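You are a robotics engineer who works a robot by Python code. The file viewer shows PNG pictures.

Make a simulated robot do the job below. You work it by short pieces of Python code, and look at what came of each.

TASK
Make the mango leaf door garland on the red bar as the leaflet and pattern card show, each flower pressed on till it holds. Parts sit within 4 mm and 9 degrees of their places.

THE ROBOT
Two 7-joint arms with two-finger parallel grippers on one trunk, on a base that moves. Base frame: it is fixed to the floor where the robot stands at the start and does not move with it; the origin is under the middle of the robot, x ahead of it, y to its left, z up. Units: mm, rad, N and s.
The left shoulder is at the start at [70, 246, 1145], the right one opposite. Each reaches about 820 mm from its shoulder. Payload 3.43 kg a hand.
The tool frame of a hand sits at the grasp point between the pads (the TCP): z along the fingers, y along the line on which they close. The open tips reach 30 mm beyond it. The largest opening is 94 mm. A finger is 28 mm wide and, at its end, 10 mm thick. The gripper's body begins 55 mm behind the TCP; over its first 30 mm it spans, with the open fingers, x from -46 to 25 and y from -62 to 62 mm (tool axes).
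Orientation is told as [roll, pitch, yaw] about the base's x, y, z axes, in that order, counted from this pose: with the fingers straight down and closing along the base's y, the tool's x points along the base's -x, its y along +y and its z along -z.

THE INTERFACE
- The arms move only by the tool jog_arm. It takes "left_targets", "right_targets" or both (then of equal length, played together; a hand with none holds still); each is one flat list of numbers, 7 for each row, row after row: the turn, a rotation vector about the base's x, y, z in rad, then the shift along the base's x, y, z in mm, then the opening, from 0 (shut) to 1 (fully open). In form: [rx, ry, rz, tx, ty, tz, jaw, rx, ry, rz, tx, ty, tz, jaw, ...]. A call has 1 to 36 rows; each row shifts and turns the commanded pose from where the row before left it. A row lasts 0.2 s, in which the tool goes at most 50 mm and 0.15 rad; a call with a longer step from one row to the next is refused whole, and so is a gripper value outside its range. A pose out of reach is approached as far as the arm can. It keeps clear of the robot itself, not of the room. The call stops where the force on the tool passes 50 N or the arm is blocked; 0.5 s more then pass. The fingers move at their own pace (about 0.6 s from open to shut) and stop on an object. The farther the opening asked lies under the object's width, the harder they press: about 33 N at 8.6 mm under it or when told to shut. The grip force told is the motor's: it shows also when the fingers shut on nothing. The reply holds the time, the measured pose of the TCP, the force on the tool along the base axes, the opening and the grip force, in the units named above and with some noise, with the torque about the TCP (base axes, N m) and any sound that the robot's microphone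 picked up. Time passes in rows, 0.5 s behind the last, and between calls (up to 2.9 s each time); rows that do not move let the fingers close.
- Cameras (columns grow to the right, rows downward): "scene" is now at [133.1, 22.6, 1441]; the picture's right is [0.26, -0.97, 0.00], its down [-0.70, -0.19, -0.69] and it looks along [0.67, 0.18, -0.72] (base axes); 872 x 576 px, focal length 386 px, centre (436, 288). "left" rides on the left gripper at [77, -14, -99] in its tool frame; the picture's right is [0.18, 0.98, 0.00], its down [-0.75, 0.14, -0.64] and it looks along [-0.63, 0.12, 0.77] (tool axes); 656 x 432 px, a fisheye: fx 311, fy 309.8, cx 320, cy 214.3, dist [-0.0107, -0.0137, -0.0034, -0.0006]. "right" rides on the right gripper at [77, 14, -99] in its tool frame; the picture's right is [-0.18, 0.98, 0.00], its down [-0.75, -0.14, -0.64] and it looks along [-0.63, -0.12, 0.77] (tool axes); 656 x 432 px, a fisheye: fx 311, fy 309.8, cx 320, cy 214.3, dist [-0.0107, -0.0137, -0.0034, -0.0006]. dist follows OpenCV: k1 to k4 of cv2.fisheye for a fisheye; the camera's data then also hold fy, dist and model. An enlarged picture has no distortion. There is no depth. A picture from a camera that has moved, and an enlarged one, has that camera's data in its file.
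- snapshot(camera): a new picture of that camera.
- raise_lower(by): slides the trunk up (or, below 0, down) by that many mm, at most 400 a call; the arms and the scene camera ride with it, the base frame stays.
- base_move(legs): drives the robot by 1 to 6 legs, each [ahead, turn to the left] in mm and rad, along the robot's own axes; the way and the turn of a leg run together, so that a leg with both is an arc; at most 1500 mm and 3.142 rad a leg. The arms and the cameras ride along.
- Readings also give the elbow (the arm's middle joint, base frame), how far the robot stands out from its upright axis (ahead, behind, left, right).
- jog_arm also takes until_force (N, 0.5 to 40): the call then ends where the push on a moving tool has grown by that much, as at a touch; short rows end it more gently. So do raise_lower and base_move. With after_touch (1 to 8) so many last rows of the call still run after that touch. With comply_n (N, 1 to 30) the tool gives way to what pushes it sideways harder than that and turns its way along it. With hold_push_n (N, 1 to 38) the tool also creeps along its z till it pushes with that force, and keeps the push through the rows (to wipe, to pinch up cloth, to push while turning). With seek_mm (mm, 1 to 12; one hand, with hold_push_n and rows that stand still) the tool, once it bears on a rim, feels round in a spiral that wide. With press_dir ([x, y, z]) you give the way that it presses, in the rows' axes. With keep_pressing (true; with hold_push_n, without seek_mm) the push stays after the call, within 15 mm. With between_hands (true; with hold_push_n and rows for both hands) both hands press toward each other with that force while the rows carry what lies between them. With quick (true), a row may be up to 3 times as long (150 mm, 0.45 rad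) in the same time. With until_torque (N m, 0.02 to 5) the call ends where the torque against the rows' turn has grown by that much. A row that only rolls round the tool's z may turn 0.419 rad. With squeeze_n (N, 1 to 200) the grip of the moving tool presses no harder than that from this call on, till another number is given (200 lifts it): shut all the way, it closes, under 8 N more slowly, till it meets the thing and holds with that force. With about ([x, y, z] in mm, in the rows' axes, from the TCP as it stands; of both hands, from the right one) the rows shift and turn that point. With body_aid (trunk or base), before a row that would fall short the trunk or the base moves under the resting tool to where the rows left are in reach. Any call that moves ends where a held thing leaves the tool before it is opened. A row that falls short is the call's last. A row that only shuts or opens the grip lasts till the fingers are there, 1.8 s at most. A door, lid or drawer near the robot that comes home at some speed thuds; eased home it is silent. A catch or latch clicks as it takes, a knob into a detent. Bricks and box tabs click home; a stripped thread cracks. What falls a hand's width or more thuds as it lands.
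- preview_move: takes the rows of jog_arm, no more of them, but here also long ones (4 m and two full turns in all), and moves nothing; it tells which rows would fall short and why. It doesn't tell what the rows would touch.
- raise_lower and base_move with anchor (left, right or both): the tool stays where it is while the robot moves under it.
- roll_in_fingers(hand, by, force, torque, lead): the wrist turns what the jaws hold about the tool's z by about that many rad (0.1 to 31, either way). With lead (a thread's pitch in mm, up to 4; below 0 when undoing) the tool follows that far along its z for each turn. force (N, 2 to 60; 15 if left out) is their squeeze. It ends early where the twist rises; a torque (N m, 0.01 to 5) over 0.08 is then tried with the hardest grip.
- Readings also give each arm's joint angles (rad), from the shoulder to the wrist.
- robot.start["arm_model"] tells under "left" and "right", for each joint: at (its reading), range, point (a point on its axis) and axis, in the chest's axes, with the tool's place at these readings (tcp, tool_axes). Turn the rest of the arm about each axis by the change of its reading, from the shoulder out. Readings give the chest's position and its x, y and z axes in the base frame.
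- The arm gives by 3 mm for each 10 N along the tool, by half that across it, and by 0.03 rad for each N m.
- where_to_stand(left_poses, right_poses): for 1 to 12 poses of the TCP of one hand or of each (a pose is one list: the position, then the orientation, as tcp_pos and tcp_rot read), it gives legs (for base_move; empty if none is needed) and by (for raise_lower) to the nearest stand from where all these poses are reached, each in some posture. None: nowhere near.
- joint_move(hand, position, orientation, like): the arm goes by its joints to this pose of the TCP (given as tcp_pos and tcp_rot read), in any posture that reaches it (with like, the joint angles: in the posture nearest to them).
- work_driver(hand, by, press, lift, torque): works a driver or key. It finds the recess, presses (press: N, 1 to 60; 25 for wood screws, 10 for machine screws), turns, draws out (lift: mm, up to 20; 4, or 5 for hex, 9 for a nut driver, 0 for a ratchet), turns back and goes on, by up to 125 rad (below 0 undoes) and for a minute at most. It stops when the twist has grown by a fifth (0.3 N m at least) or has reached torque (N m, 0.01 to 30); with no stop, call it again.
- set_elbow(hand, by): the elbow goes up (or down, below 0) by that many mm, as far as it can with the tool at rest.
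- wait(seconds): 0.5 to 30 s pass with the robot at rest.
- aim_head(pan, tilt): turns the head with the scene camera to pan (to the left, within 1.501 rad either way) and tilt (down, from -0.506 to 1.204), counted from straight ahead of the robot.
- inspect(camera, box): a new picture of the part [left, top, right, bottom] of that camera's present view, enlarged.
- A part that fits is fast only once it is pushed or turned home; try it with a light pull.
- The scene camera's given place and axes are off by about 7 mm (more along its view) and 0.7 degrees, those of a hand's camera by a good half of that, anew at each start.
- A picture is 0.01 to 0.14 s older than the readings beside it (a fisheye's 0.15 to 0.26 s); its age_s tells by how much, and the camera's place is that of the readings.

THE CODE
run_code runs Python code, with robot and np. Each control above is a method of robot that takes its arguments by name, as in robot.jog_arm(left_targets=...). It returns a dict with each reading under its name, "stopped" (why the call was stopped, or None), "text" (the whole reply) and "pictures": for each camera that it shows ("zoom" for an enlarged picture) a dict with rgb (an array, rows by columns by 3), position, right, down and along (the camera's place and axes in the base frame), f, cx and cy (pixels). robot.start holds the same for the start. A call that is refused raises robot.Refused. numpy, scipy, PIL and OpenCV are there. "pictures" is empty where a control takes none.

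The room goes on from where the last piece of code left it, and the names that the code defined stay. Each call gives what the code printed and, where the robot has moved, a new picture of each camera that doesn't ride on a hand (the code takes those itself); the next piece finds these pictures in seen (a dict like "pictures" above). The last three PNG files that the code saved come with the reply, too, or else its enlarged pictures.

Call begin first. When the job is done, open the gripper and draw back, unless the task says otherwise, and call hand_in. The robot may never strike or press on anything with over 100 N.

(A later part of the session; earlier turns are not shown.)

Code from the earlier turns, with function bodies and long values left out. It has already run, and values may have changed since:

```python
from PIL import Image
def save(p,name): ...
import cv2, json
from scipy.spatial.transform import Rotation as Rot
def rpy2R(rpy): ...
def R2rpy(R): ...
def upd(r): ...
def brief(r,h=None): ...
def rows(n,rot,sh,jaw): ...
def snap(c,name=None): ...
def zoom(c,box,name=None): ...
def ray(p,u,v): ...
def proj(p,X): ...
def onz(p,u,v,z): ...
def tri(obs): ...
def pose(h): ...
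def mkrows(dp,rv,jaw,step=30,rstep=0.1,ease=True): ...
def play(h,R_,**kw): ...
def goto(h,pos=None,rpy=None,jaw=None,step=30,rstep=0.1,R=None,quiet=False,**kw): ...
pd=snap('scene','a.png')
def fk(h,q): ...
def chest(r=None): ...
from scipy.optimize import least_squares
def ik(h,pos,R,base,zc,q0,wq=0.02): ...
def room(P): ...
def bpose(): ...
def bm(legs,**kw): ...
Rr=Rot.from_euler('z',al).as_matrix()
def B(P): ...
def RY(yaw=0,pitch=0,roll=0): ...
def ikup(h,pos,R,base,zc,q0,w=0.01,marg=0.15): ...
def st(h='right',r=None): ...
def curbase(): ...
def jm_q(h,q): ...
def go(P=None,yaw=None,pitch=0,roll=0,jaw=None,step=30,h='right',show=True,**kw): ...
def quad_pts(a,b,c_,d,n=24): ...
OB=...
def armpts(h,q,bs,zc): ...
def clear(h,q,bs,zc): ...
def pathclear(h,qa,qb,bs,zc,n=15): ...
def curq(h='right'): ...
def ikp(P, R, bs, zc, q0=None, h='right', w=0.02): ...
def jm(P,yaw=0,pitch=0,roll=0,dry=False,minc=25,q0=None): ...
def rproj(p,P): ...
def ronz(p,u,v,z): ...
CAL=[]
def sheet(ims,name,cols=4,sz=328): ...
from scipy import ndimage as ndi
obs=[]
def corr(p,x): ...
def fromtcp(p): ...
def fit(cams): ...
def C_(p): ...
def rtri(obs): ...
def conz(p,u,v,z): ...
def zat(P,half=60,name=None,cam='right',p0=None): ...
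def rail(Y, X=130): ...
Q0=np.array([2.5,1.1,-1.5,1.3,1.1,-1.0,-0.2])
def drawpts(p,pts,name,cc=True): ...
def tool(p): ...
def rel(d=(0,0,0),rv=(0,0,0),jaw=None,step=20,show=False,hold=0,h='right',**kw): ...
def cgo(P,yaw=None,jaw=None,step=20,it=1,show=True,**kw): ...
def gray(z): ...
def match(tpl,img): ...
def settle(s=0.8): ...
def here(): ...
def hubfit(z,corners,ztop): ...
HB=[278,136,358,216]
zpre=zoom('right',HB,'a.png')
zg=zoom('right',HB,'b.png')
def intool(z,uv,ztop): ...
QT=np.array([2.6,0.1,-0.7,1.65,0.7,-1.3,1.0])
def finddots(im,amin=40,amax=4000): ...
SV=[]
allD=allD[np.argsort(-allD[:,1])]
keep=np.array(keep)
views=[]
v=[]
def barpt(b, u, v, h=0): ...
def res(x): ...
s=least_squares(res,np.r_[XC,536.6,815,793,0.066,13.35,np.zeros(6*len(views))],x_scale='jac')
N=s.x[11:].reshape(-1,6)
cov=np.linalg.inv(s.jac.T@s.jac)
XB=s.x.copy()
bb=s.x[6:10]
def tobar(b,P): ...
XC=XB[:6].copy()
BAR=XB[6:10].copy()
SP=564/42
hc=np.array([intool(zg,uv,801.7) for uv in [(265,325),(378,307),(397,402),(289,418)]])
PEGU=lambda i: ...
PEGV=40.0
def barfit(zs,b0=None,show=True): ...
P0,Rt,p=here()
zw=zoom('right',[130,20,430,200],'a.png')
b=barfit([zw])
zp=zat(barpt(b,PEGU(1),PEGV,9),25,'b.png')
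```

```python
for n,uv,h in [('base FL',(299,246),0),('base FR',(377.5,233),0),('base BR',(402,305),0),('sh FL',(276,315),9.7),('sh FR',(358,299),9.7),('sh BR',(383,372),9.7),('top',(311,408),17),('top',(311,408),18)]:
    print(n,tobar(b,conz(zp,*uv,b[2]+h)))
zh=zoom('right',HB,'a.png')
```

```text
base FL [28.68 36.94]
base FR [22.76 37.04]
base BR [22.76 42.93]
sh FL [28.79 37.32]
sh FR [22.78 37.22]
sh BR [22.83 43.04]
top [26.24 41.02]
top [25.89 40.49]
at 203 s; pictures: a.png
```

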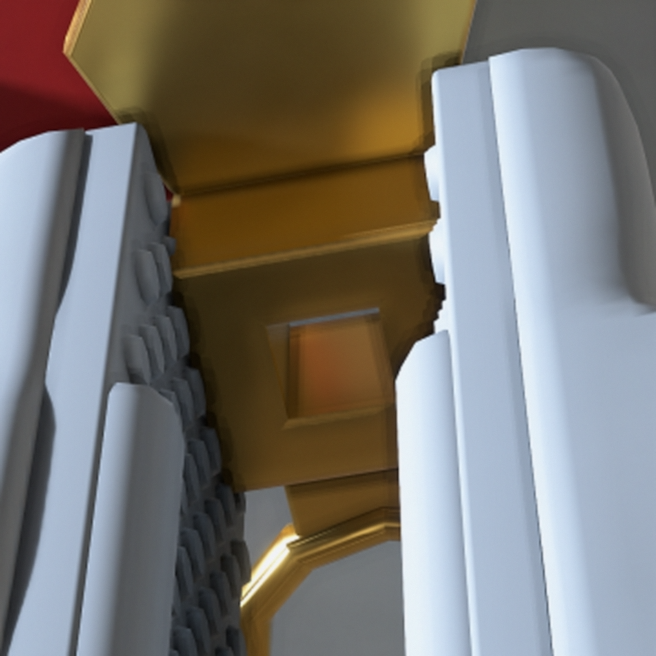

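```python
PEGU=lambda i:25.7+54*(i-1)
camT=tool(zg)[1].T@(room(C_(zg)['position'])-tool(zg)[0]); print(camT)
HOLE=camT+(hc.mean(0)-camT)*1.004; print(HOLE)
OFF={'bot':HOLE+[0,0,10]}
WB=[190,30,450,170]
def err(i,show=True,name=None,boxes=None):
    global BAR
    r=settle(0.6); zs=[zoom('right',bx) for bx in (boxes or [WB])]
    if name: save(zs[0],name)
    b=barfit(zs,show=False); P0,Rt=tool(zs[0]); H=P0+Rt@OFF['bot']
    e=tobar(b,H)-[PEGU(i),PEGV]; rp=R2rpy(Rt); d=barpt(b,PEGU(i),PEGV)-H
    if show: print('err u,v',e,'h %.2f'%(H[2]-b[2]),'dyaw %.3f tilt %.3f %.3f'%(rp[2]-b[3],rp[0],rp[1]),'F',r['right_force'],'bar',b[:3],'%.4f'%b[3])
    return dict(e=e,h=H[2]-b[2],d=d,b=b,Rt=Rt,F=np.array(r['right_force']),z=zs[0])
def align(i,h,tol=0.35,n=5,rot=True):
    for k in range(n):
        E=err(i)
        if np.abs(E['e']).max()<tol and abs(E['h']-h)<1.5: return E
        d=E['d'].copy(); d[2]=h-E['h']
        rv=Rot.from_matrix(rpy2R([0,0,E['b'][3]])@E['Rt'].T).as_rotvec() if (rot and k==0) else np.zeros(3)
        r=rel(d,rv,step=12)
        if r['stopped']: break
    return err(i)
E=align(1,23); save(E['z'],'a.png')
```

```text
[ 75.52  15.03 -96.04]
[-1.55 -0.12 23.21]
err u,v [-35.78   0.94] h 34.86 dyaw 0.002 tilt -0.000 -0.001 F [0.8, 0.1, 0.3] bar [535.66 814.58 793.83] 0.0677
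err u,v [ 0.32 -0.07] h 23.22 dyaw 0.002 tilt 0.001 -0.001 F [0.2, -0.2, -0.6] bar [536.4  815.45 794.91] 0.0686
at 206 s; pictures: scene, a.png
```

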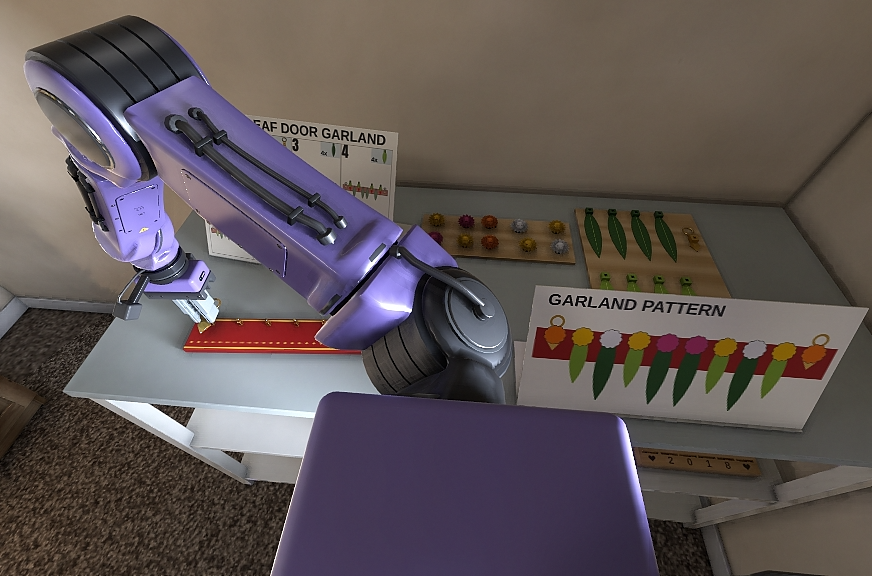

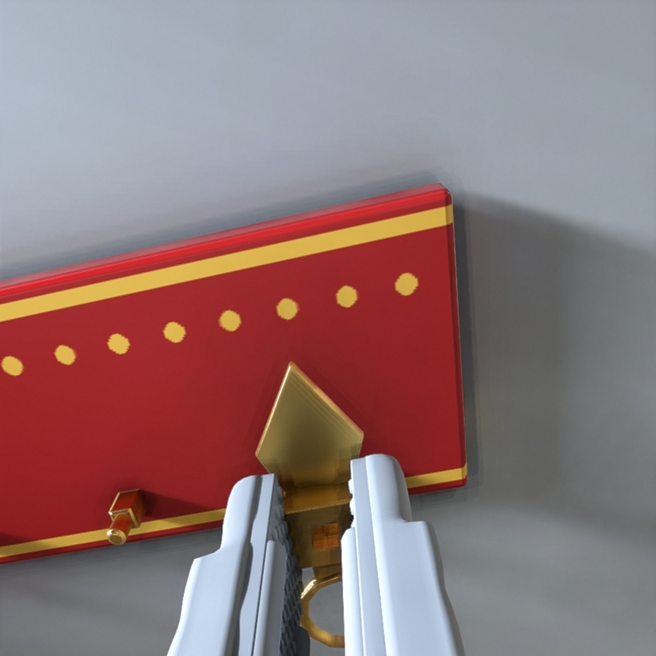

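```python
def descend(i,hend=0.5,stepz=2.0,fmax=3.0,gain=0.6,E=None):
    E=E or err(i)
    for k in range(25):
        if E['h']<hend or E['F'][2]>fmax: break
        d=E['d'].copy()*gain; d[:2]=np.clip(d[:2],-0.5,0.5); d[2]=-min(stepz,max(E['h']-hend+0.5,1.0))
        r=rel(d)
        E=err(i)
        if r['stopped']: break
    return E
E=descend(1,hend=12,E=E)
zoom('right',HB,'a.png')
E=descend(1,hend=0.5,E=E,stepz=1.5)
zoom('right',HB,'b.png')
```

```text
err u,v [0.22 0.03] h 20.85 dyaw 0.002 tilt 0.001 -0.000 F [0.5, -0.2, -0.9] bar [536.93 815.25 793.55] 0.0699
err u,v [0.12 0.12] h 19.45 dyaw 0.002 tilt 0.000 -0.000 F [-0.4, 0.2, 0.1] bar [536.97 815.31 793.48] 0.0690
err u,v [ 0.04 -0.35] h 16.91 dyaw 0.001 tilt -0.001 0.000 F [0.5, -0.2, -0.7] bar [535.98 815.05 794.08] 0.0683
err u,v [-0.07 -0.27] h 15.64 dyaw 0.002 tilt 0.000 -0.001 F [0.5, -0.4, -1.1] bar [535.7  815.55 793.86] 0.0675
err u,v [-0.2  -0.15] h 13.20 dyaw 0.001 tilt -0.001 -0.002 F [-0.9, -0.3, -0.4] bar [537.22 815.32 792.82] 0.0669
err u,v [-0.3  -0.06] h 11.87 dyaw 0.002 tilt 0.000 -0.000 F [-0.1, 0.4, -0.2] bar [536.99 814.98 792.95] 0.0681
err u,v [0.23 0.23] h 9.98 dyaw 0.002 tilt -0.000 -0.001 F [0.9, 0.3, 0.4] bar [536.52 815.95 793.92] 0.0698
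err u,v [0.07 0.33] h 8.51 dyaw 0.001 tilt 0.000 -0.002 F [0.7, -0.4, 0.2] bar [536.75 814.91 793.7 ] 0.0682
err u,v [-0.11  0.33] h 7.18 dyaw 0.002 tilt 0.001 -0.001 F [-0.3, 0.2, -0.8] bar [536.92 815.74 794.24] 0.0652
err u,v [0.33 0.35] h 5.50 dyaw 0.002 tilt 0.001 0.000 F [-0.1, 1.0, -0.5] bar [536.6  814.81 793.96] 0.0678
err u,v [ 0.14 -0.14] h 3.75 dyaw 0.001 tilt -0.002 -0.002 F [-0.2, -0.4, 0.5] bar [537.59 815.54 793.4 ] 0.0678
err u,v [-0.12 -0.08] h 2.51 dyaw 0.002 tilt 0.001 -0.002 F [-0.1, 0.2, -0.9] bar [536.82 815.94 793.66] 0.0685
err u,v [-0.22  0.06] h 1.03 dyaw 0.002 tilt -0.000 -0.002 F [0.7, -0.7, -0.4] bar [537.36 816.52 793.32] 0.0685
err u,v [-0.22  0.09] h 0.95 dyaw 0.002 tilt 0.000 -0.003 F [-0.3, -1.3, 3.2] bar [537.33 816.57 793.31] 0.0685
at 222 s; pictures: scene, a.png, b.png
```

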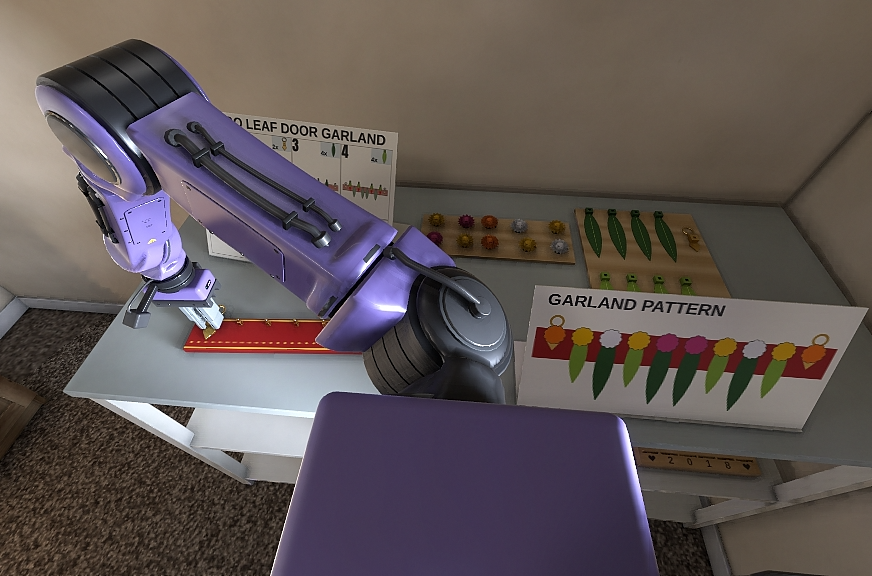

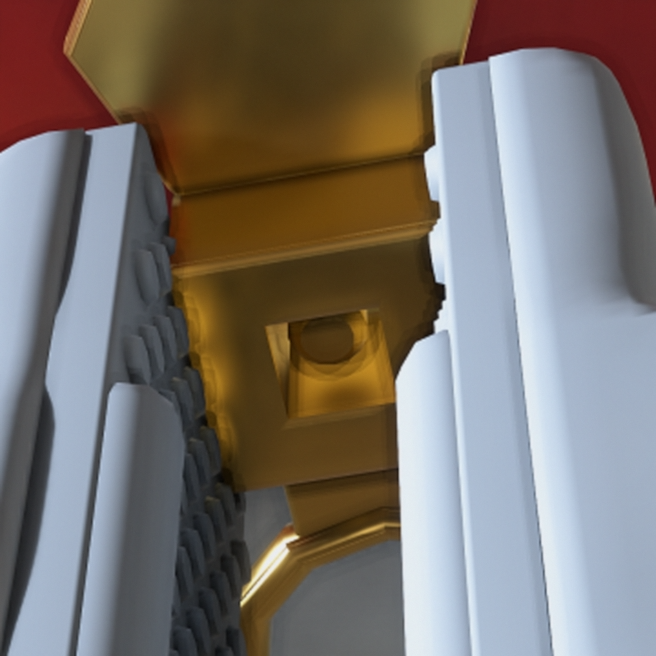

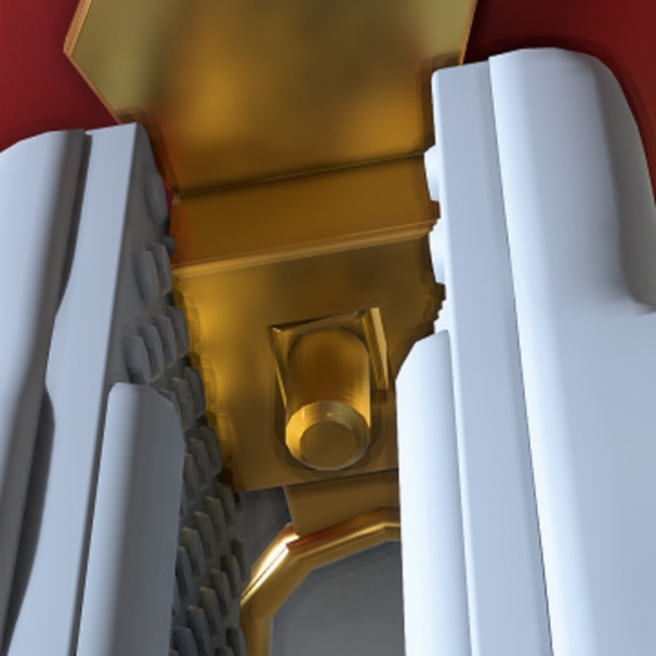

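```python
r=rel(jaw=0.33,hold=1); r=rel((0,0,40),step=12,show=True)
E=err(1); BAR=E['b'].copy()
zat(barpt(BAR,PEGU(1),PEGV,5),55,'a.png')
```

```text
right P [576.7  791.54 866.7 ] rpy [-0.0, -0.001, 0.062] F [-0.3, -0.3, 0.5] w 31.0 gf 0.0 elb [ 474.  576. 1293.] q [ 2.25  0.33 -0.28  1.5   0.24 -0.82  1.29] t 224.9 
err u,v [ 0.69 -0.58] h 39.76 dyaw -0.007 tilt -0.001 -0.002 F [0.1, 0.8, 0.4] bar [536.55 814.81 793.98] 0.0677
at 226 s; pictures: scene, a.png
```

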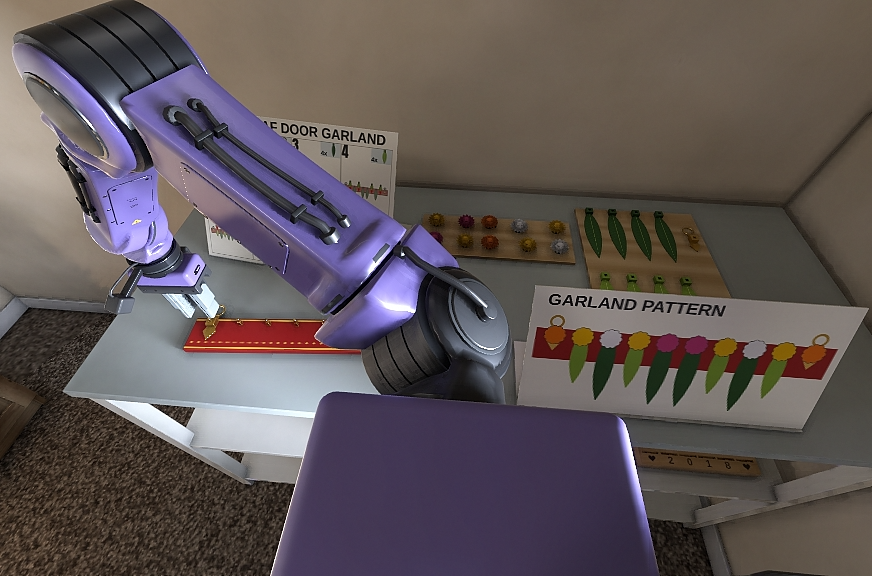

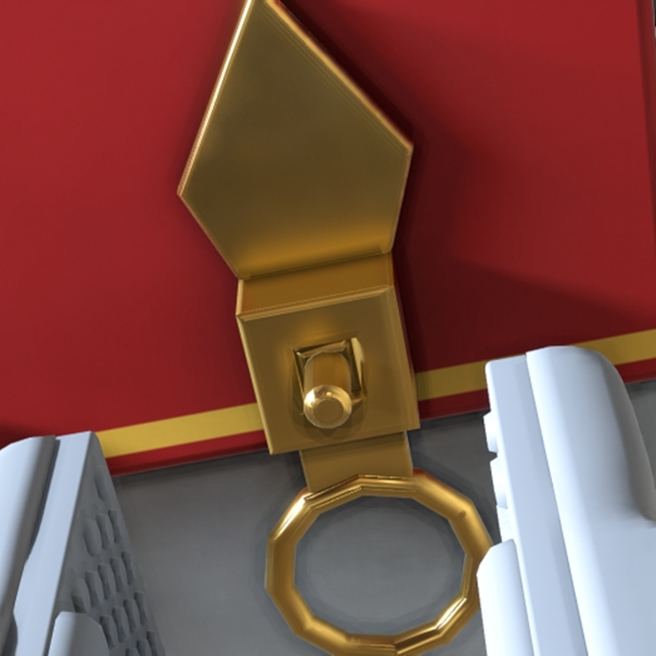

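```python
def projN(p,X):
    d=X-np.array(p['position']); x,y,z=d@np.array(p['right']),d@np.array(p['down']),d@np.array(p['along'])
    return np.stack([p['cx']+p['f']*x/z,p['cy']+p.get('fy',p['f'])*y/z],-1)
def sq_edges(c,yaw,size,n=14,frac=0.8):
    a=np.array([np.cos(yaw),np.sin(yaw),0]); b_=np.array([-np.sin(yaw),np.cos(yaw),0]); s=np.linspace(-frac,frac,n)[:,None]*size/2
    return [(c+nn*size/2+s*t,nn) for nn,t in [(a,b_),(-a,b_),(b_,a),(-b_,a)]]
def findhub(z,c0,yaw0,rng=5,sizes=(16,6.6),name=None,freez=False):
    cc=C_(z); im=np.log(cv2.GaussianBlur(z['rgb'].astype(np.float32),(0,0),1.2)+12)
    def samp(P):
        uv=projN(cc,P@Rr.T).astype(np.float32); return cv2.remap(im,uv[:,:1].copy(),uv[:,1:].copy(),cv2.INTER_LINEAR,borderMode=cv2.BORDER_REPLICATE)[:,0]
    def score(x,dl):
        c=np.array([x[0],x[1],x[3] if len(x)>3 else c0[2]]); A=[];Bq=[]
        for sz in sizes:
            for P,nn in sq_edges(c,x[2],sz): A.append(P+nn*dl); Bq.append(P-nn*dl)
        g=(samp(np.vstack(A))-samp(np.vstack(Bq))).reshape(-1,14,3)
        return np.sqrt(np.linalg.norm(np.median(g,1),axis=1)).sum()
    best=max(((score((c0[0]+dx,c0[1]+dy,yaw0+da),0.4),dx,dy,da) for dx in np.arange(-rng,rng+.01,0.4) for dy in np.arange(-rng,rng+.01,0.4) for da in ((-0.08,0,0.08) if rng>2 else (0,))))
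    x=np.array([c0[0]+best[1],c0[1]+best[2],yaw0+best[3]])
    from scipy.optimize import minimize
    for dl in (0.3,0.13):
        sim=np.vstack([x]+[x+e for e in np.diag([0.2,0.2,0.03])])
        x=minimize(lambda x:-score(x,dl),x,method='Nelder-Mead',options=dict(initial_simplex=sim,xatol=0.003,fatol=1e-3)).x
    c=np.array([x[0],x[1],c0[2]])
    if name:
        out=np.clip(z['rgb'].astype(float)*1.6,0,255).astype(np.uint8)
        for sz in sizes:
            for P,nn in sq_edges(c,x[2],sz,n=6,frac=1):
                for u,v in projN(cc,P@Rr.T): cv2.circle(out,(int(round(u)),int(round(v))),1,(255,0,255),-1)
        Image.fromarray(out).save(name)
    print('hub',c,'yaw %.3f'%x[2],'score %.2f'%score(x,0.13)); return c,x[2]
findhub(zpre,np.array([801,-199.5,801.7]),-0.06,name='b.png')
def transit(): return jm((620,bpose()[1]+440,1060),q0=QT)
def to_tray():
    transit()
    if abs(bpose()[1]+150)>15: rail(-150)
    jm((830,-100,1060),q0=Q0)
to_tray()
jm((888,-201,862),yaw=-0.05,q0=Q0)
P0,Rt,p=here(); z=zat((890,-201,802),40,p0=p)
c,yw=findhub(z,np.array([890.5,-200.5,802]),-0.05,name='a.png')
```

```text
hub [ 801.08 -199.49  801.7 ] yaw -0.061 score 7.17
jm q [ 2.67  0.05 -0.7   1.71  0.65 -1.24  1.11] e 0.0 elb [ 406.  495. 1390.] {'card': 205, 'cardback': 225, 'leaflet': 165, 'back': 373, 'side': 754, 'tcpz': 867}
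right P [ 619.64  712.72 1058.8 ] rpy [0.0, 0.003, -0.002] F [0.5, -0.9, -0.6] w 31.0 gf 0.1 elb [ 408.  494. 1392.] q [ 2.67  0.05 -0.7   1.71  0.64 -1.24  1.11] t 227.2 
base [ 129.99 -127.34] 1.6054 stopped in leg 1: the robot was blocked (the scanner: something stands in the base's way); the commanded pose is now the measured one
jm q [ 2.54  0.6  -1.89  1.63  1.23 -1.49 -0.2 ] e 0.0 elb [ 556.   75. 1333.] {'card': 97, 'cardback': 115, 'leaflet': 184, 'back': 160, 'side': 305, 'tcpz': 1039}
right P [ 829.93  -97.91 1060.5 ] rpy [0.003, 0.001, -0.0] F [-0.6, -0.7, -0.5] w 31.0 gf 0.1 elb [ 549.   65. 1344.] q [ 2.62  0.58 -1.88  1.63  1.14 -1.45 -0.18] t 237.7 
jm q [ 2.52  1.25 -1.83  1.23  1.4  -1.26 -0.38] e 0.0 elb [ 656.   -8. 1200.] {'card': 115, 'cardback': 149, 'leaflet': 432, 'back': 105, 'side': 204, 'tcpz': 862}
right P [ 886.94 -200.63  861.7 ] rpy [0.001, 0.001, -0.049] F [0.3, -0.2, 0.3] w 31.0 gf 0.1 elb [ 657.   -8. 1198.] q [ 2.52  1.26 -1.83  1.23  1.4  -1.26 -0.38] t 239.6 
hub [ 891.65 -200.63  802.  ] yaw -0.008 score 6.15
at 240 s; pictures: scene, b.png, a.png
```

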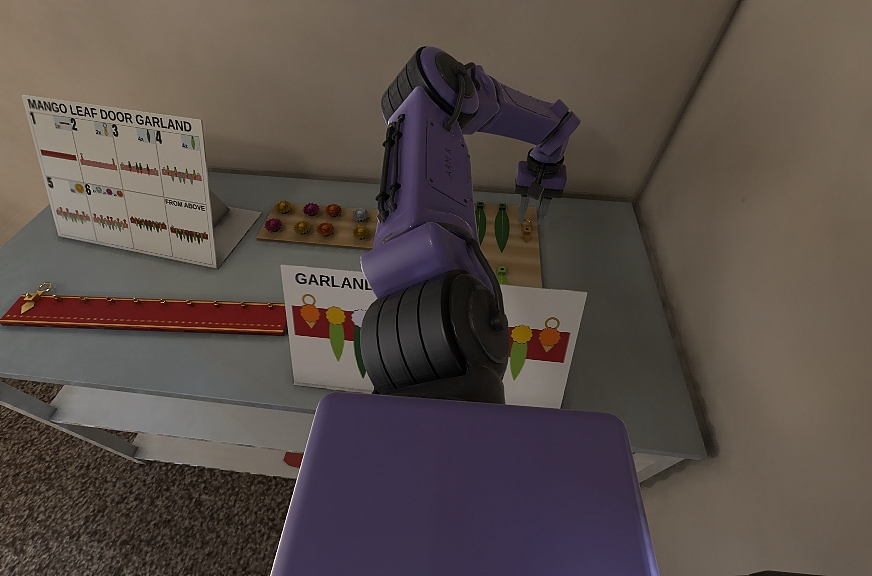

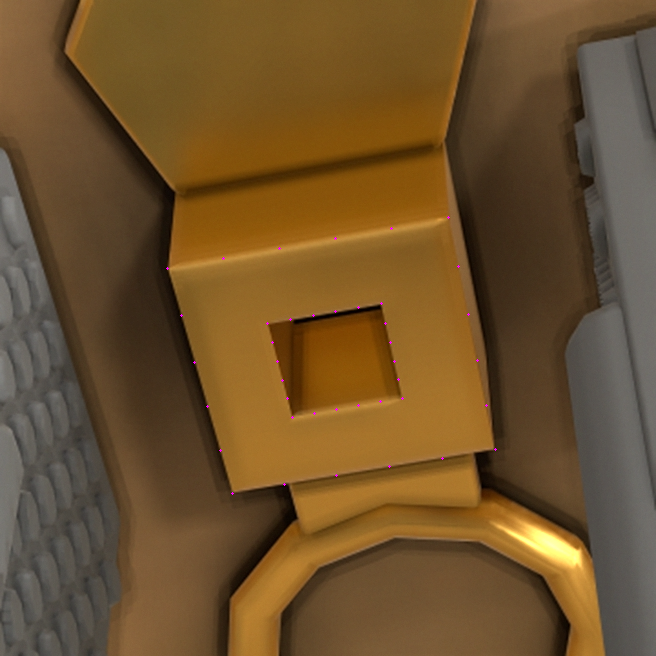

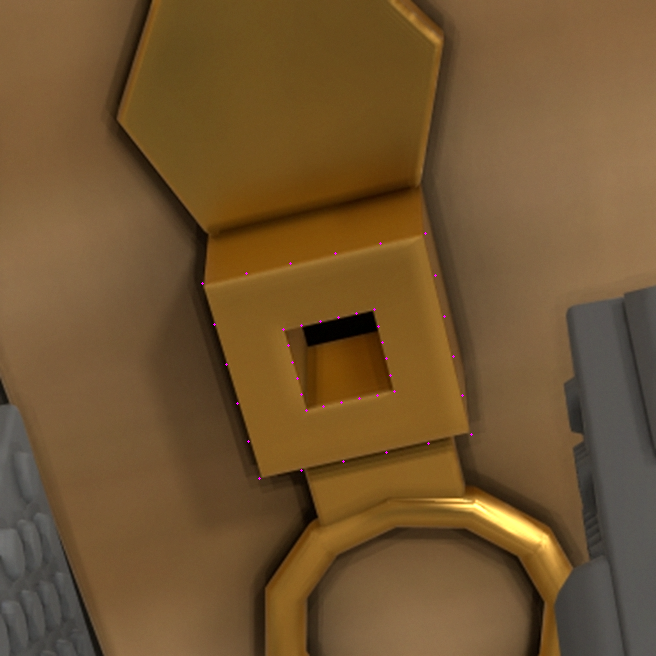

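```python
from scipy.optimize import minimize
def edgefit(z,c0,yaw0,sizes=(16,6.6),use=None,name=None,freez=True):
    cc=C_(z); im=np.log(cv2.GaussianBlur(z['rgb'].astype(np.float32),(0,0),1.0)+12)
    def samp(P):
        uv=projN(cc,P@Rr.T); return np.stack([ndi.map_coordinates(im[...,k],[uv[:,1],uv[:,0]],order=1,mode='nearest') for k in range(3)],1)
    o=room(cc['position']); 
    def cen(x):
        c=np.array([x[0],x[1],c0[2]]); return o+(c-o)*(1+x[3]/(o[2]-c0[2])) if freez else c
    def score(x,dl):
        A=[];Bq=[]
        for sz in sizes:
            for P,nn in sq_edges(cen(x),x[2],sz): A.append(P+nn*dl); Bq.append(P-nn*dl)
        g=(samp(np.vstack(A))-samp(np.vstack(Bq))).reshape(-1,14,3)
        s=np.sqrt(np.linalg.norm(np.median(g,1),axis=1)); return (s*use).sum() if use is not None else s.sum()
    x=np.array([c0[0],c0[1],yaw0,0])
    for dl in (0.25,0.12):
        sim=np.vstack([x]+[x+e for e in np.diag([0.15,0.15,0.02,1.0])])
        x=minimize(lambda x:-score(x,dl),x,method='Nelder-Mead',options=dict(initial_simplex=sim,xatol=0.003,fatol=1e-4)).x
    c=cen(x)
    if name:
        out=np.clip(z['rgb'].astype(float)*1.8,0,255).astype(np.uint8)
        for sz in sizes:
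            for P,nn in sq_edges(c,x[2],sz,n=6,frac=1):
                for u,v in projN(cc,P@Rr.T): cv2.circle(out,(int(round(u)),int(round(v))),1,(255,0,255),-1)
        Image.fromarray(out).save(name)
    P0,Rt=tool(z); ct=Rt.T@(c-P0)
    print('edge',c,'yaw %.3f'%x[2],'in tool',ct,'dyaw %.3f'%(x[2]-R2rpy(Rt)[2]),'score %.2f'%score(x,0.12)); return c,x[2],ct
edgefit(zpre,np.array([801.08,-199.49,801.7]),-0.061); print(HOLE)
edgefit(z,c,yw)
def approach(c,yw,z,zt=824.3,dx=0):
    P0,Rt=tool(z); d=c-P0; d[0]+=dx; d[2]=zt+10-P0[2]
    r=rel(d,Rot.from_matrix(rpy2R([0,0,yw])@Rt.T).as_rotvec(),step=10)
    settle(); z=zoom('right',[278,120,358,200]); c,yw=findhub(z,c,yw,rng=1.9)
    P0,Rt=tool(z); d=c-P0; d[0]+=dx; d[2]=zt-P0[2]
    r=rel(d,Rot.from_matrix(rpy2R([0,0,yw])@Rt.T).as_rotvec(),step=5,show=True)
    settle(); z=zoom('right',HB); c,yw=findhub(z,c,yw,rng=1.9)
    c2,yw,ct=edgefit(z,c,yw,name='a.png'); print('tool',tool(z)[0])
    return z,c2,yw,ct
zpre2,c,yw,ct=approach(c,yw,z,dx=-1)
```

```text
edge [ 801.35 -199.58  801.3 ] yaw -0.060 in tool [-1.39  0.1  23.19] dyaw 0.011 score 7.28
[-1.55 -0.12 23.21]
edge [ 892.98 -200.99  799.41] yaw -0.003 in tool [-4.4  -0.16 60.85] dyaw 0.046 score 7.10
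hub [ 891.4  -200.84  802.  ] yaw 0.000 score 6.76
right P [ 891.2  -201.33  824.1 ] rpy [-0.007, -0.001, 0.002] F [-0.2, 0.0, -0.7] w 31.0 gf 0.1 elb [ 661.  -20. 1177.] q [ 2.52  1.33 -1.76  1.16  1.34 -1.18 -0.43] t 244.3 
hub [ 891.16 -202.03  802.  ] yaw -0.008 score 6.08
edge [ 892.44 -202.29  800.08] yaw -0.001 in tool [-1.5   0.46 23.52] dyaw -0.002 score 7.04
tool [ 890.95 -202.56  823.6 ]
at 245 s; pictures: scene, a.png
```

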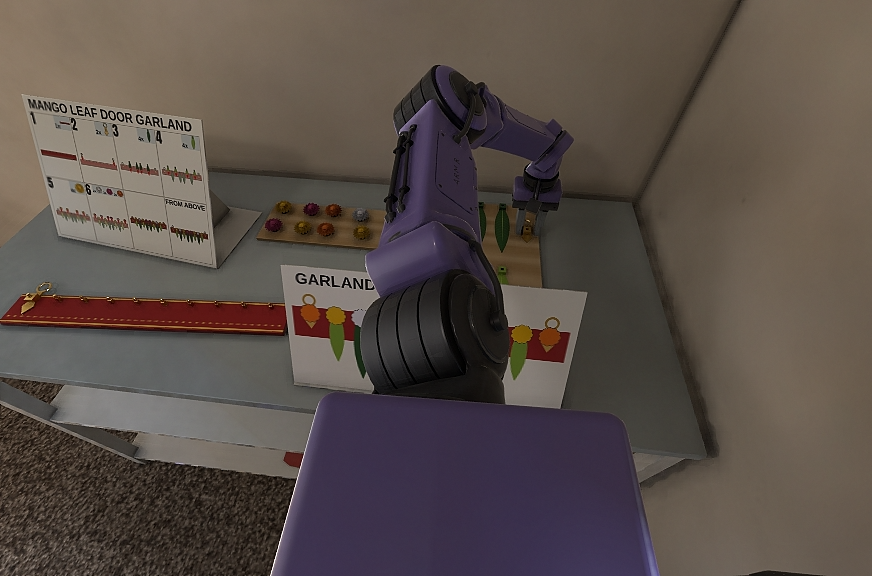

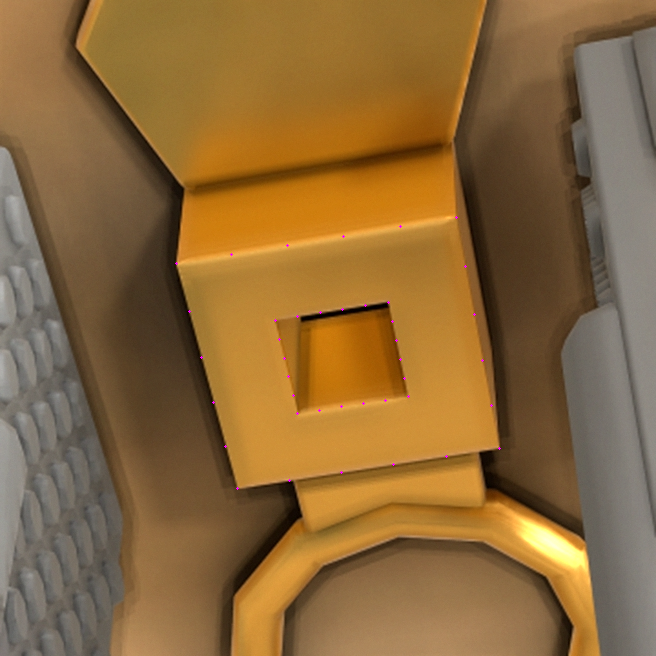

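```python
def heldfit(ct,name='a.png'):
    settle(0.6); z=zoom('right',HB); P0,Rt=tool(z); c0=P0+Rt@np.array([ct[0],-0.12,ct[2]])
    c,yw,ct2=edgefit(z,c0,R2rpy(Rt)[2],use=np.array([1,1,0,0,1,1,0.5,1]),name=name,freez=False)
    return z,ct2
def grasp(ct,lift=30):
    r=rel(jaw=0.0,hold=2); r=rel((0,0,lift),step=10,show=True)
    z,ct2=heldfit(ct); OFF['bot']=np.array([ct2[0],-0.12,ct2[2]+10]); OFF['top']=ct2; OFF['z']=z; print(OFF['bot']); return z
grasp(ct)
def to_peg(i,baseY=None,h=32):
    r=rel((0,0,50),step=20)
    jm((830,-100,1060) if bpose()[1]<-100 else (830,bpose()[1]+50,1060),q0=Q0); transit()
    if baseY is not None and abs(bpose()[1]-baseY)>20: rail(baseY,X=124)
    P=barpt(BAR,PEGU(i),PEGV,h)+[OFF['bot'][0],0,OFF['bot'][2]]
    jm(P+[0,0,50],yaw=BAR[3],q0=QT); r=rel((0,0,-50),step=15,show=True)
to_peg(10)
E=align(10,23); save(E['z'],'b.png'); zoom('right',HB,'c.png')
```

```text
right P [ 891.43 -201.72  854.4 ] rpy [-0.009, -0.001, 0.002] F [-0.9, -0.4, 0.0] w 15.0 gf 33.3 elb [ 656.   -8. 1193.] q [ 2.52  1.28 -1.81  1.2   1.38 -1.24 -0.42] t 247.8 
edge [ 892.22 -202.65  831.1 ] yaw -0.003 in tool [-1.51 -0.14 23.52] dyaw -0.004 score 3.10
[-1.51 -0.12 33.52]
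jm q [ 2.54  0.6  -1.89  1.64  1.23 -1.49 -0.2 ] e 0.0 elb [ 556.   76. 1334.] {'card': 125, 'cardback': 160, 'leaflet': 433, 'back': 102, 'side': 203, 'tcpz': 904}
right P [ 829.16  -99.87 1059.6 ] rpy [-0.001, -0.004, 0.001] F [-0.2, 0.4, -0.3] w 15.0 gf 32.7 elb [ 556.   80. 1330.] q [ 2.52  0.61 -1.9   1.64  1.26 -1.51 -0.21] t 251.7 
jm q [ 2.67  0.04 -0.75  1.73  0.68 -1.24  1.07] e 0.0 elb [ 399.  104. 1391.] {'card': 93, 'cardback': 113, 'leaflet': 187, 'back': 162, 'side': 306, 'tcpz': 1039}
right P [ 619.83  313.88 1060.2 ] rpy [-0.004, 0.003, -0.006] F [0.7, 0.4, -1.5] w 15.0 gf 33.1 elb [ 396.  107. 1392.] q [ 2.65  0.03 -0.77  1.73  0.71 -1.25  1.06] t 253.9 
jm q [ 2.46  0.21 -0.61  1.83  0.57 -0.77  0.84] e 0.0 elb [ 443.  150. 1345.] {'card': 14, 'cardback': 21, 'leaflet': 169, 'back': 374, 'side': 363, 'tcpz': 910}
Traceback (most recent call last):
  File "code55", line 16, in <module>
    to_peg(10)
    ~~~~~~^^^^
  File "code55", line 15, in to_peg
    jm(P+[0,0,50],yaw=BAR[3],q0=QT); r=rel((0,0,-50),step=15,show=True)
    ~~^^^^^^^^^^^^^^^^^^^^^^^^^^^^^
  File "code26", line 40, in jm
    assert e<2 and min(v for k,v in pc.items() if k!='tcpz')>minc, 'unsafe'
           ^^^^^^^^^^^^^^^^^^^^^^^^^^^^^^^^^^^^^^^^^^^^^^^^^^^^^^
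AssertionError: unsafe
at 254 s; pictures: scene, a.png
```

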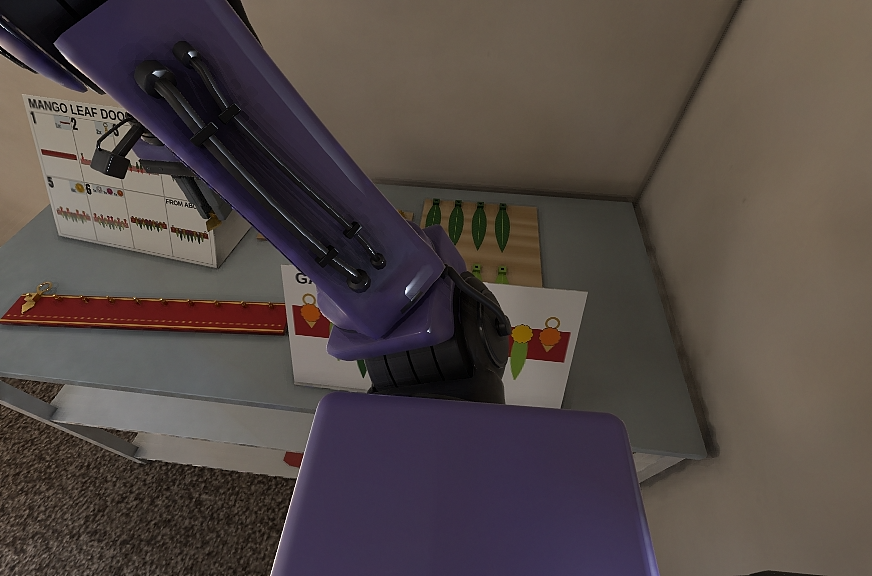

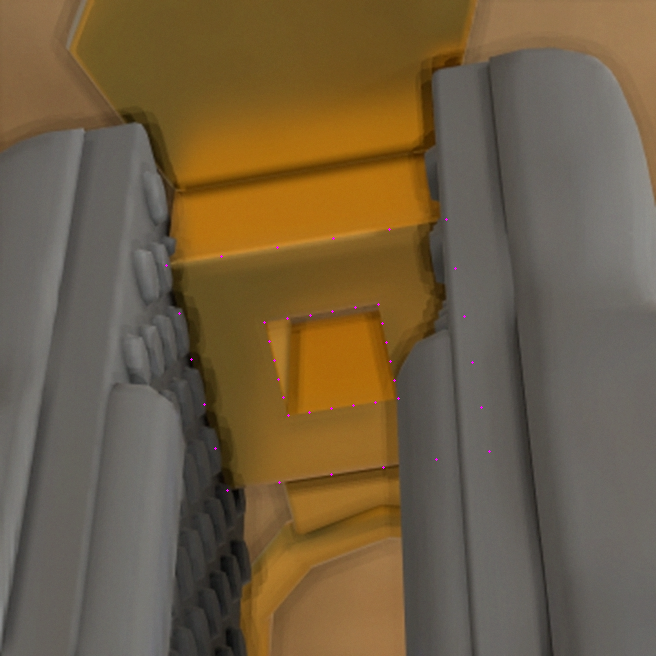

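```python
jm((600,380,1000),yaw=0,q0=QT); settle(); pa=snap('right','a.png')
jm((540,380,940),yaw=-0.5,q0=QT); settle(); pb=snap('right','b.png')
```

```text
jm q [ 2.48  0.12 -0.6   1.56  0.64 -1.15  1.18] e 0.0 elb [ 417.  150. 1353.] {'card': 99, 'cardback': 118, 'leaflet': 185, 'back': 374, 'side': 363, 'tcpz': 1000}
right P [599.47 379.43 999.4 ] rpy [-0.001, -0.005, 0.005] F [-0.9, -0.8, -0.4] w 15.0 gf 33.0 elb [ 415.  149. 1354.] q [ 2.47  0.12 -0.6   1.56  0.64 -1.15  1.18] t 255.1 
jm q [ 2.46  0.14 -0.41  1.69  0.45 -0.91  1.79] e 0.0 elb [ 418.  155. 1347.] {'card': 93, 'cardback': 107, 'leaflet': 185, 'back': 394, 'side': 362, 'tcpz': 940}
right P [540.49 379.97 939.5 ] rpy [0.004, -0.002, -0.498] F [0.1, 0.5, 0.0] w 15.0 gf 33.1 elb [ 414.  153. 1348.] q [ 2.45  0.12 -0.42  1.7   0.48 -0.91  1.77] t 257.3
at 258 s; pictures: scene, a.png, b.png
```

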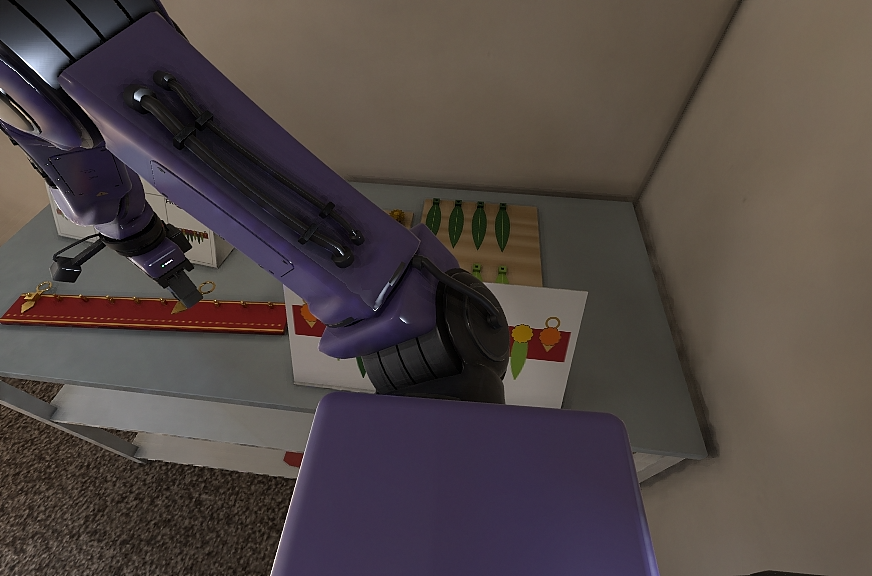

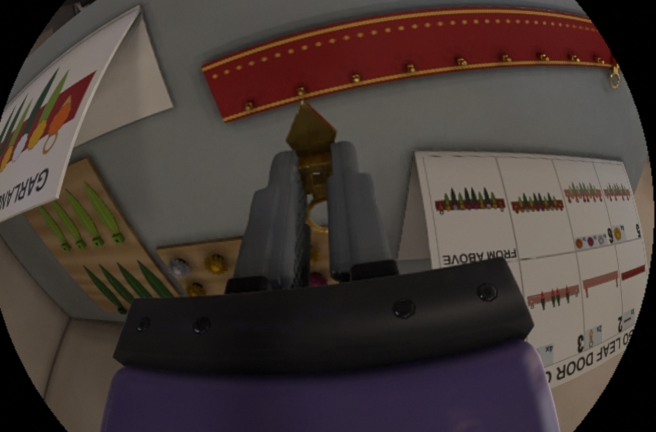

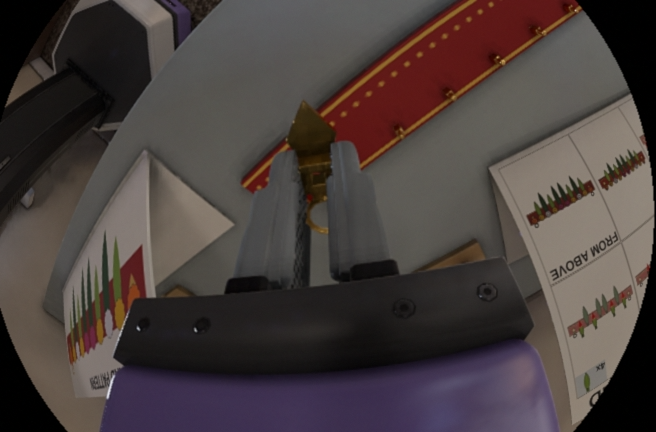

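```python
print(rtri([(pa,140,6),(pb,146,149)]),rtri([(pa,173,107),(pb,235,224)]))
o,d=ray(C_(pa),58,197); o=room(o); d=room(d)
for Y in (205,210,215,220): print(o+d*(Y-o[1])/d[1])
o,d=ray(C_(pb),152,290); o=room(o); d=room(d)
for Y in (205,210,215,220): print('b',o+d*(Y-o[1])/d[1])
X,e=tri([(C_(pa),58,197),(pd,320,86)]); print(room(X),e)
print(barpt(BAR,PEGU(10),PEGV))
```

```text
(array([465.53, 213.46, 776.66]), [0.39, 0.39]) (array([595.24, 213.38, 779.61]), [0.03, 0.03])
[577.87 205.   969.31]
[576.43 210.   972.61]
[575.   215.   975.91]
[573.56 220.   979.22]
b [539.4  205.   903.83]
b [538.08 210.   906.75]
b [536.76 215.   909.67]
b [535.44 220.   912.59]
[579.47 215.2  981.96] [7.15, 7.15]
[611.05 306.98 793.98]
at 258 s; pictures: none, as the robot has not moved
```

```python
OB['card']=quad_pts((464,214,780),(464,-257,780),(577,-257,982),(577,214,982),40)
OB['cardback']=quad_pts((600,200,785),(600,-257,785),(577,-257,960),(577,200,960),30)
def armpts(h,q,bs,zc):
    C=Rot.from_euler('z',bs[2]).as_matrix(); c=np.array([bs[0],bs[1],zc])
    p,Rm,pts=fk(h,q); W=lambda x:Rr.T@(C@x+c)
    out=[]
    for a,b,ra,rb in [(pts[1],pts[2],80,70),(pts[2],pts[3],70,80),(pts[3],pts[4],80,60),(pts[4],pts[5],55,62),(pts[5],pts[6],60,55)]:
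        for s in np.linspace(0,1,5): out.append((W(a+(b-a)*s),ra+(rb-ra)*s))
    for l,rad in [((0,26,-80),44),((0,-26,-80),44),((80,14 if h=='right' else -14,-103),32),((0,0,10),20),((0,0,-30),30)]:
        out.append((W(p+Rm@np.array(l,float)),rad))
    return out,W(p)
def pegP(i,h): return barpt(BAR,PEGU(i),PEGV,h)+[OFF['bot'][0],0,OFF['bot'][2]]
jm(pegP(10,40)+[0,40,0],yaw=BAR[3],q0=QT)
r=rel((0,-38,-8),step=10,until_force=5,show=True)
print(clear('right',curq(),*curbase()))
E=align(10,23); save(E['z'],'b.png'); zoom('right',HB,'c.png')
```

```text
jm q [ 2.37  0.41 -0.41  1.65  0.22 -0.74  1.13] e 0.0 elb [ 492.  158. 1309.] {'card': 73, 'cardback': 81, 'leaflet': 140, 'back': 383, 'side': 362, 'tcpz': 868}
right P [608.55 348.08 867.2 ] rpy [-0.004, -0.002, 0.069] F [-0.6, -0.3, 0.4] w 15.0 gf 32.9 elb [ 491.  158. 1309.] q [ 2.36  0.41 -0.41  1.65  0.22 -0.74  1.14] t 259.5 
right P [609.88 311.39 860.1 ] rpy [-0.004, 0.0, 0.069] F [0.8, 0.6, -0.8] w 15.0 gf 32.6 elb [ 496.  147. 1319.] q [ 2.43  0.42 -0.46  1.79  0.18 -0.63  1.07] t 262.1 
{'card': 42.24743513354895, 'cardback': 45.382444444311034, 'leaflet': 158.01639996728207, 'back': 384.2005294803138, 'side': 362.17419885857294, 'tcpz': 859.0790243702868}
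err u,v [-2.22 -2.02] h 32.46 dyaw 0.001 tilt -0.004 -0.003 F [0.4, 0.2, 0.2] bar [539.29 814.18 794.16] 0.0678
err u,v [ 0.23 -0.22] h 23.00 dyaw 0.000 tilt 0.004 -0.002 F [0.5, 0.3, 0.1] bar [538.45 815.57 792.59] 0.0677
at 264 s; pictures: scene, b.png, c.png
```

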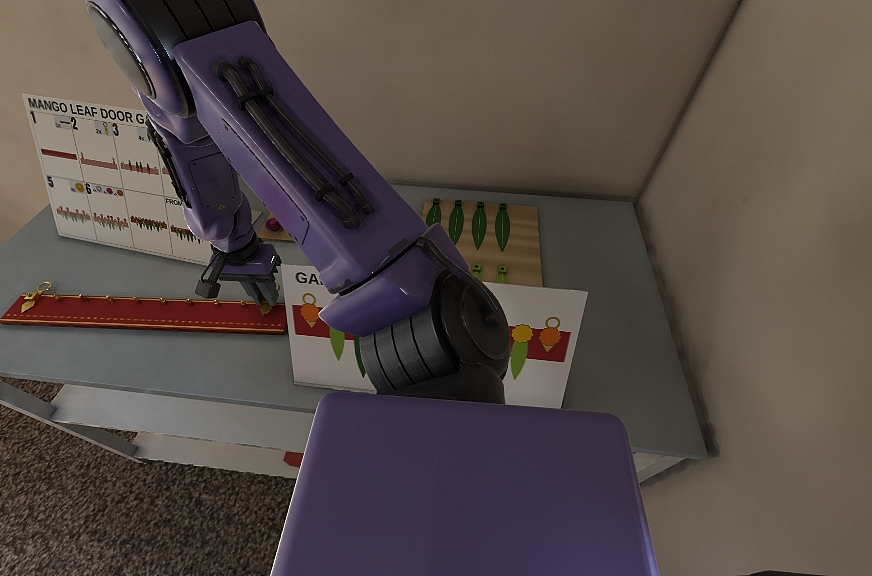

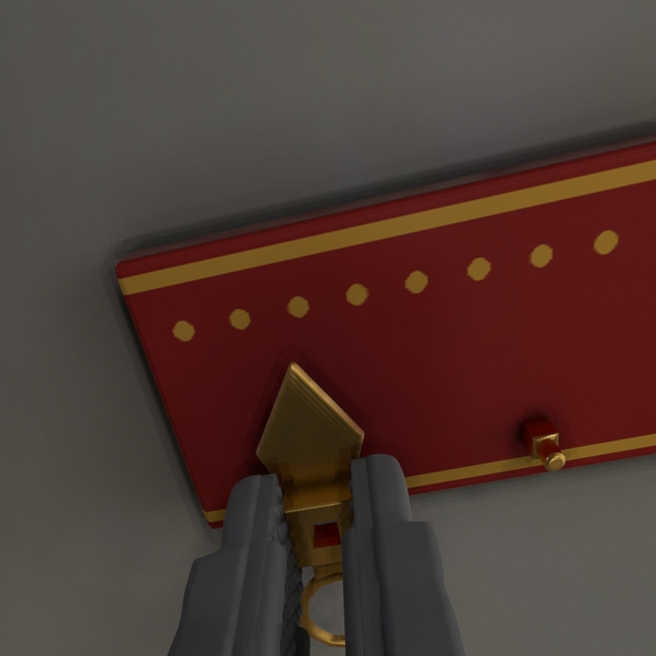

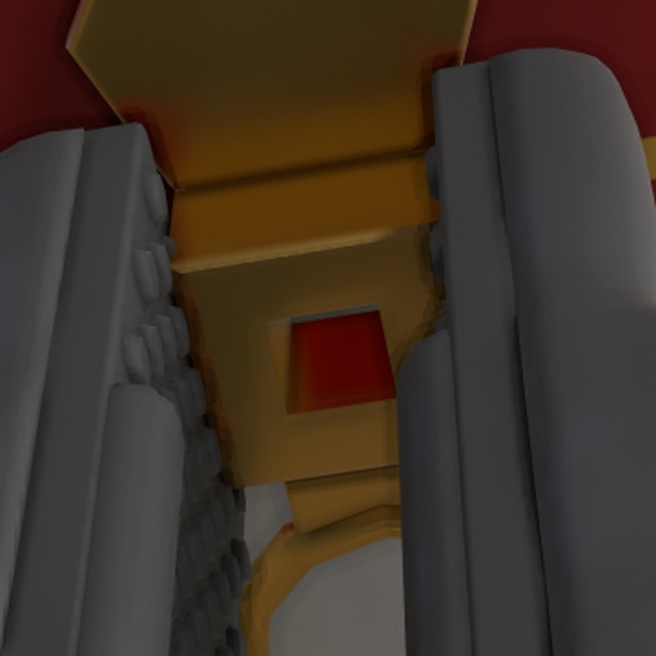

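```python
print(tobar(E['b'],conz(E['z'],555,462,E['b'][2]+18.8)),PEGU(9))
E=descend(10,hend=11.5,E=E)
zoom('right',HB,'a.png')
E=descend(10,hend=0.5,E=E,stepz=1.5)
zoom('right',HB,'b.png')
```

```text
[457.42  39.65] 457.7
err u,v [-0.99 -0.31] h 20.68 dyaw 0.000 tilt 0.005 -0.002 F [0.6, 0.6, -0.6] bar [538.64 815.15 793.29] 0.0685
err u,v [-0.33 -0.11] h 18.45 dyaw 0.001 tilt 0.007 -0.003 F [0.4, -0.4, -0.2] bar [536.62 813.81 794.37] 0.0685
err u,v [0.36 0.08] h 16.15 dyaw 0.001 tilt 0.008 -0.002 F [0.1, -0.2, -0.7] bar [538.9  815.23 794.16] 0.0659
err u,v [0.19 0.09] h 14.91 dyaw 0.001 tilt 0.005 -0.001 F [-0.2, -0.4, -0.1] bar [539.73 814.72 793.61] 0.0676
err u,v [0.09 0.1 ] h 12.63 dyaw 0.000 tilt 0.004 -0.002 F [0.0, -0.1, -0.8] bar [539.07 814.98 794.08] 0.0665
err u,v [-0.13  0.22] h 10.97 dyaw 0.001 tilt 0.006 -0.002 F [0.3, 0.1, -0.7] bar [538.92 815.   793.36] 0.0679
err u,v [-0.2   0.26] h 9.55 dyaw 0.001 tilt 0.005 -0.001 F [-0.3, 0.6, -1.3] bar [538.02 814.45 793.16] 0.0681
err u,v [-0.38  0.24] h 8.45 dyaw 0.000 tilt 0.005 -0.004 F [-0.1, -0.5, -1.0] bar [538.65 815.7  794.23] 0.0665
err u,v [-0.04  0.26] h 6.57 dyaw 0.001 tilt 0.007 -0.001 F [0.6, 3.0, 0.1] bar [538.6  815.24 794.13] 0.0675
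err u,v [-0.03  0.24] h 5.59 dyaw 0.000 tilt 0.008 -0.002 F [-1.0, 2.8, -0.7] bar [539.16 815.34 792.92] 0.0683
err u,v [-0.12 -0.12] h 3.25 dyaw 0.001 tilt 0.006 -0.002 F [0.5, -0.8, -0.7] bar [538.49 814.99 794.12] 0.0693
err u,v [-0.09  0.03] h 2.14 dyaw 0.001 tilt 0.007 -0.002 F [0.9, 1.4, 0.5] bar [539.09 815.6  793.4 ] 0.0687
err u,v [-0.09 -0.01] h 1.22 dyaw 0.001 tilt 0.007 -0.003 F [-0.8, 3.6, 1.5] bar [538.1  814.88 793.46] 0.0680
err u,v [-0.09 -0.03] h 1.19 dyaw 0.001 tilt 0.007 -0.002 F [0.2, 3.1, 1.9] bar [538.14 814.88 793.48] 0.0679
err u,v [-0.09 -0.13] h 1.11 dyaw 0.001 tilt 0.007 -0.004 F [3.4, 2.9, 8.1] bar [538.04 814.82 793.47] 0.0681
at 282 s; pictures: scene, a.png, b.png
```

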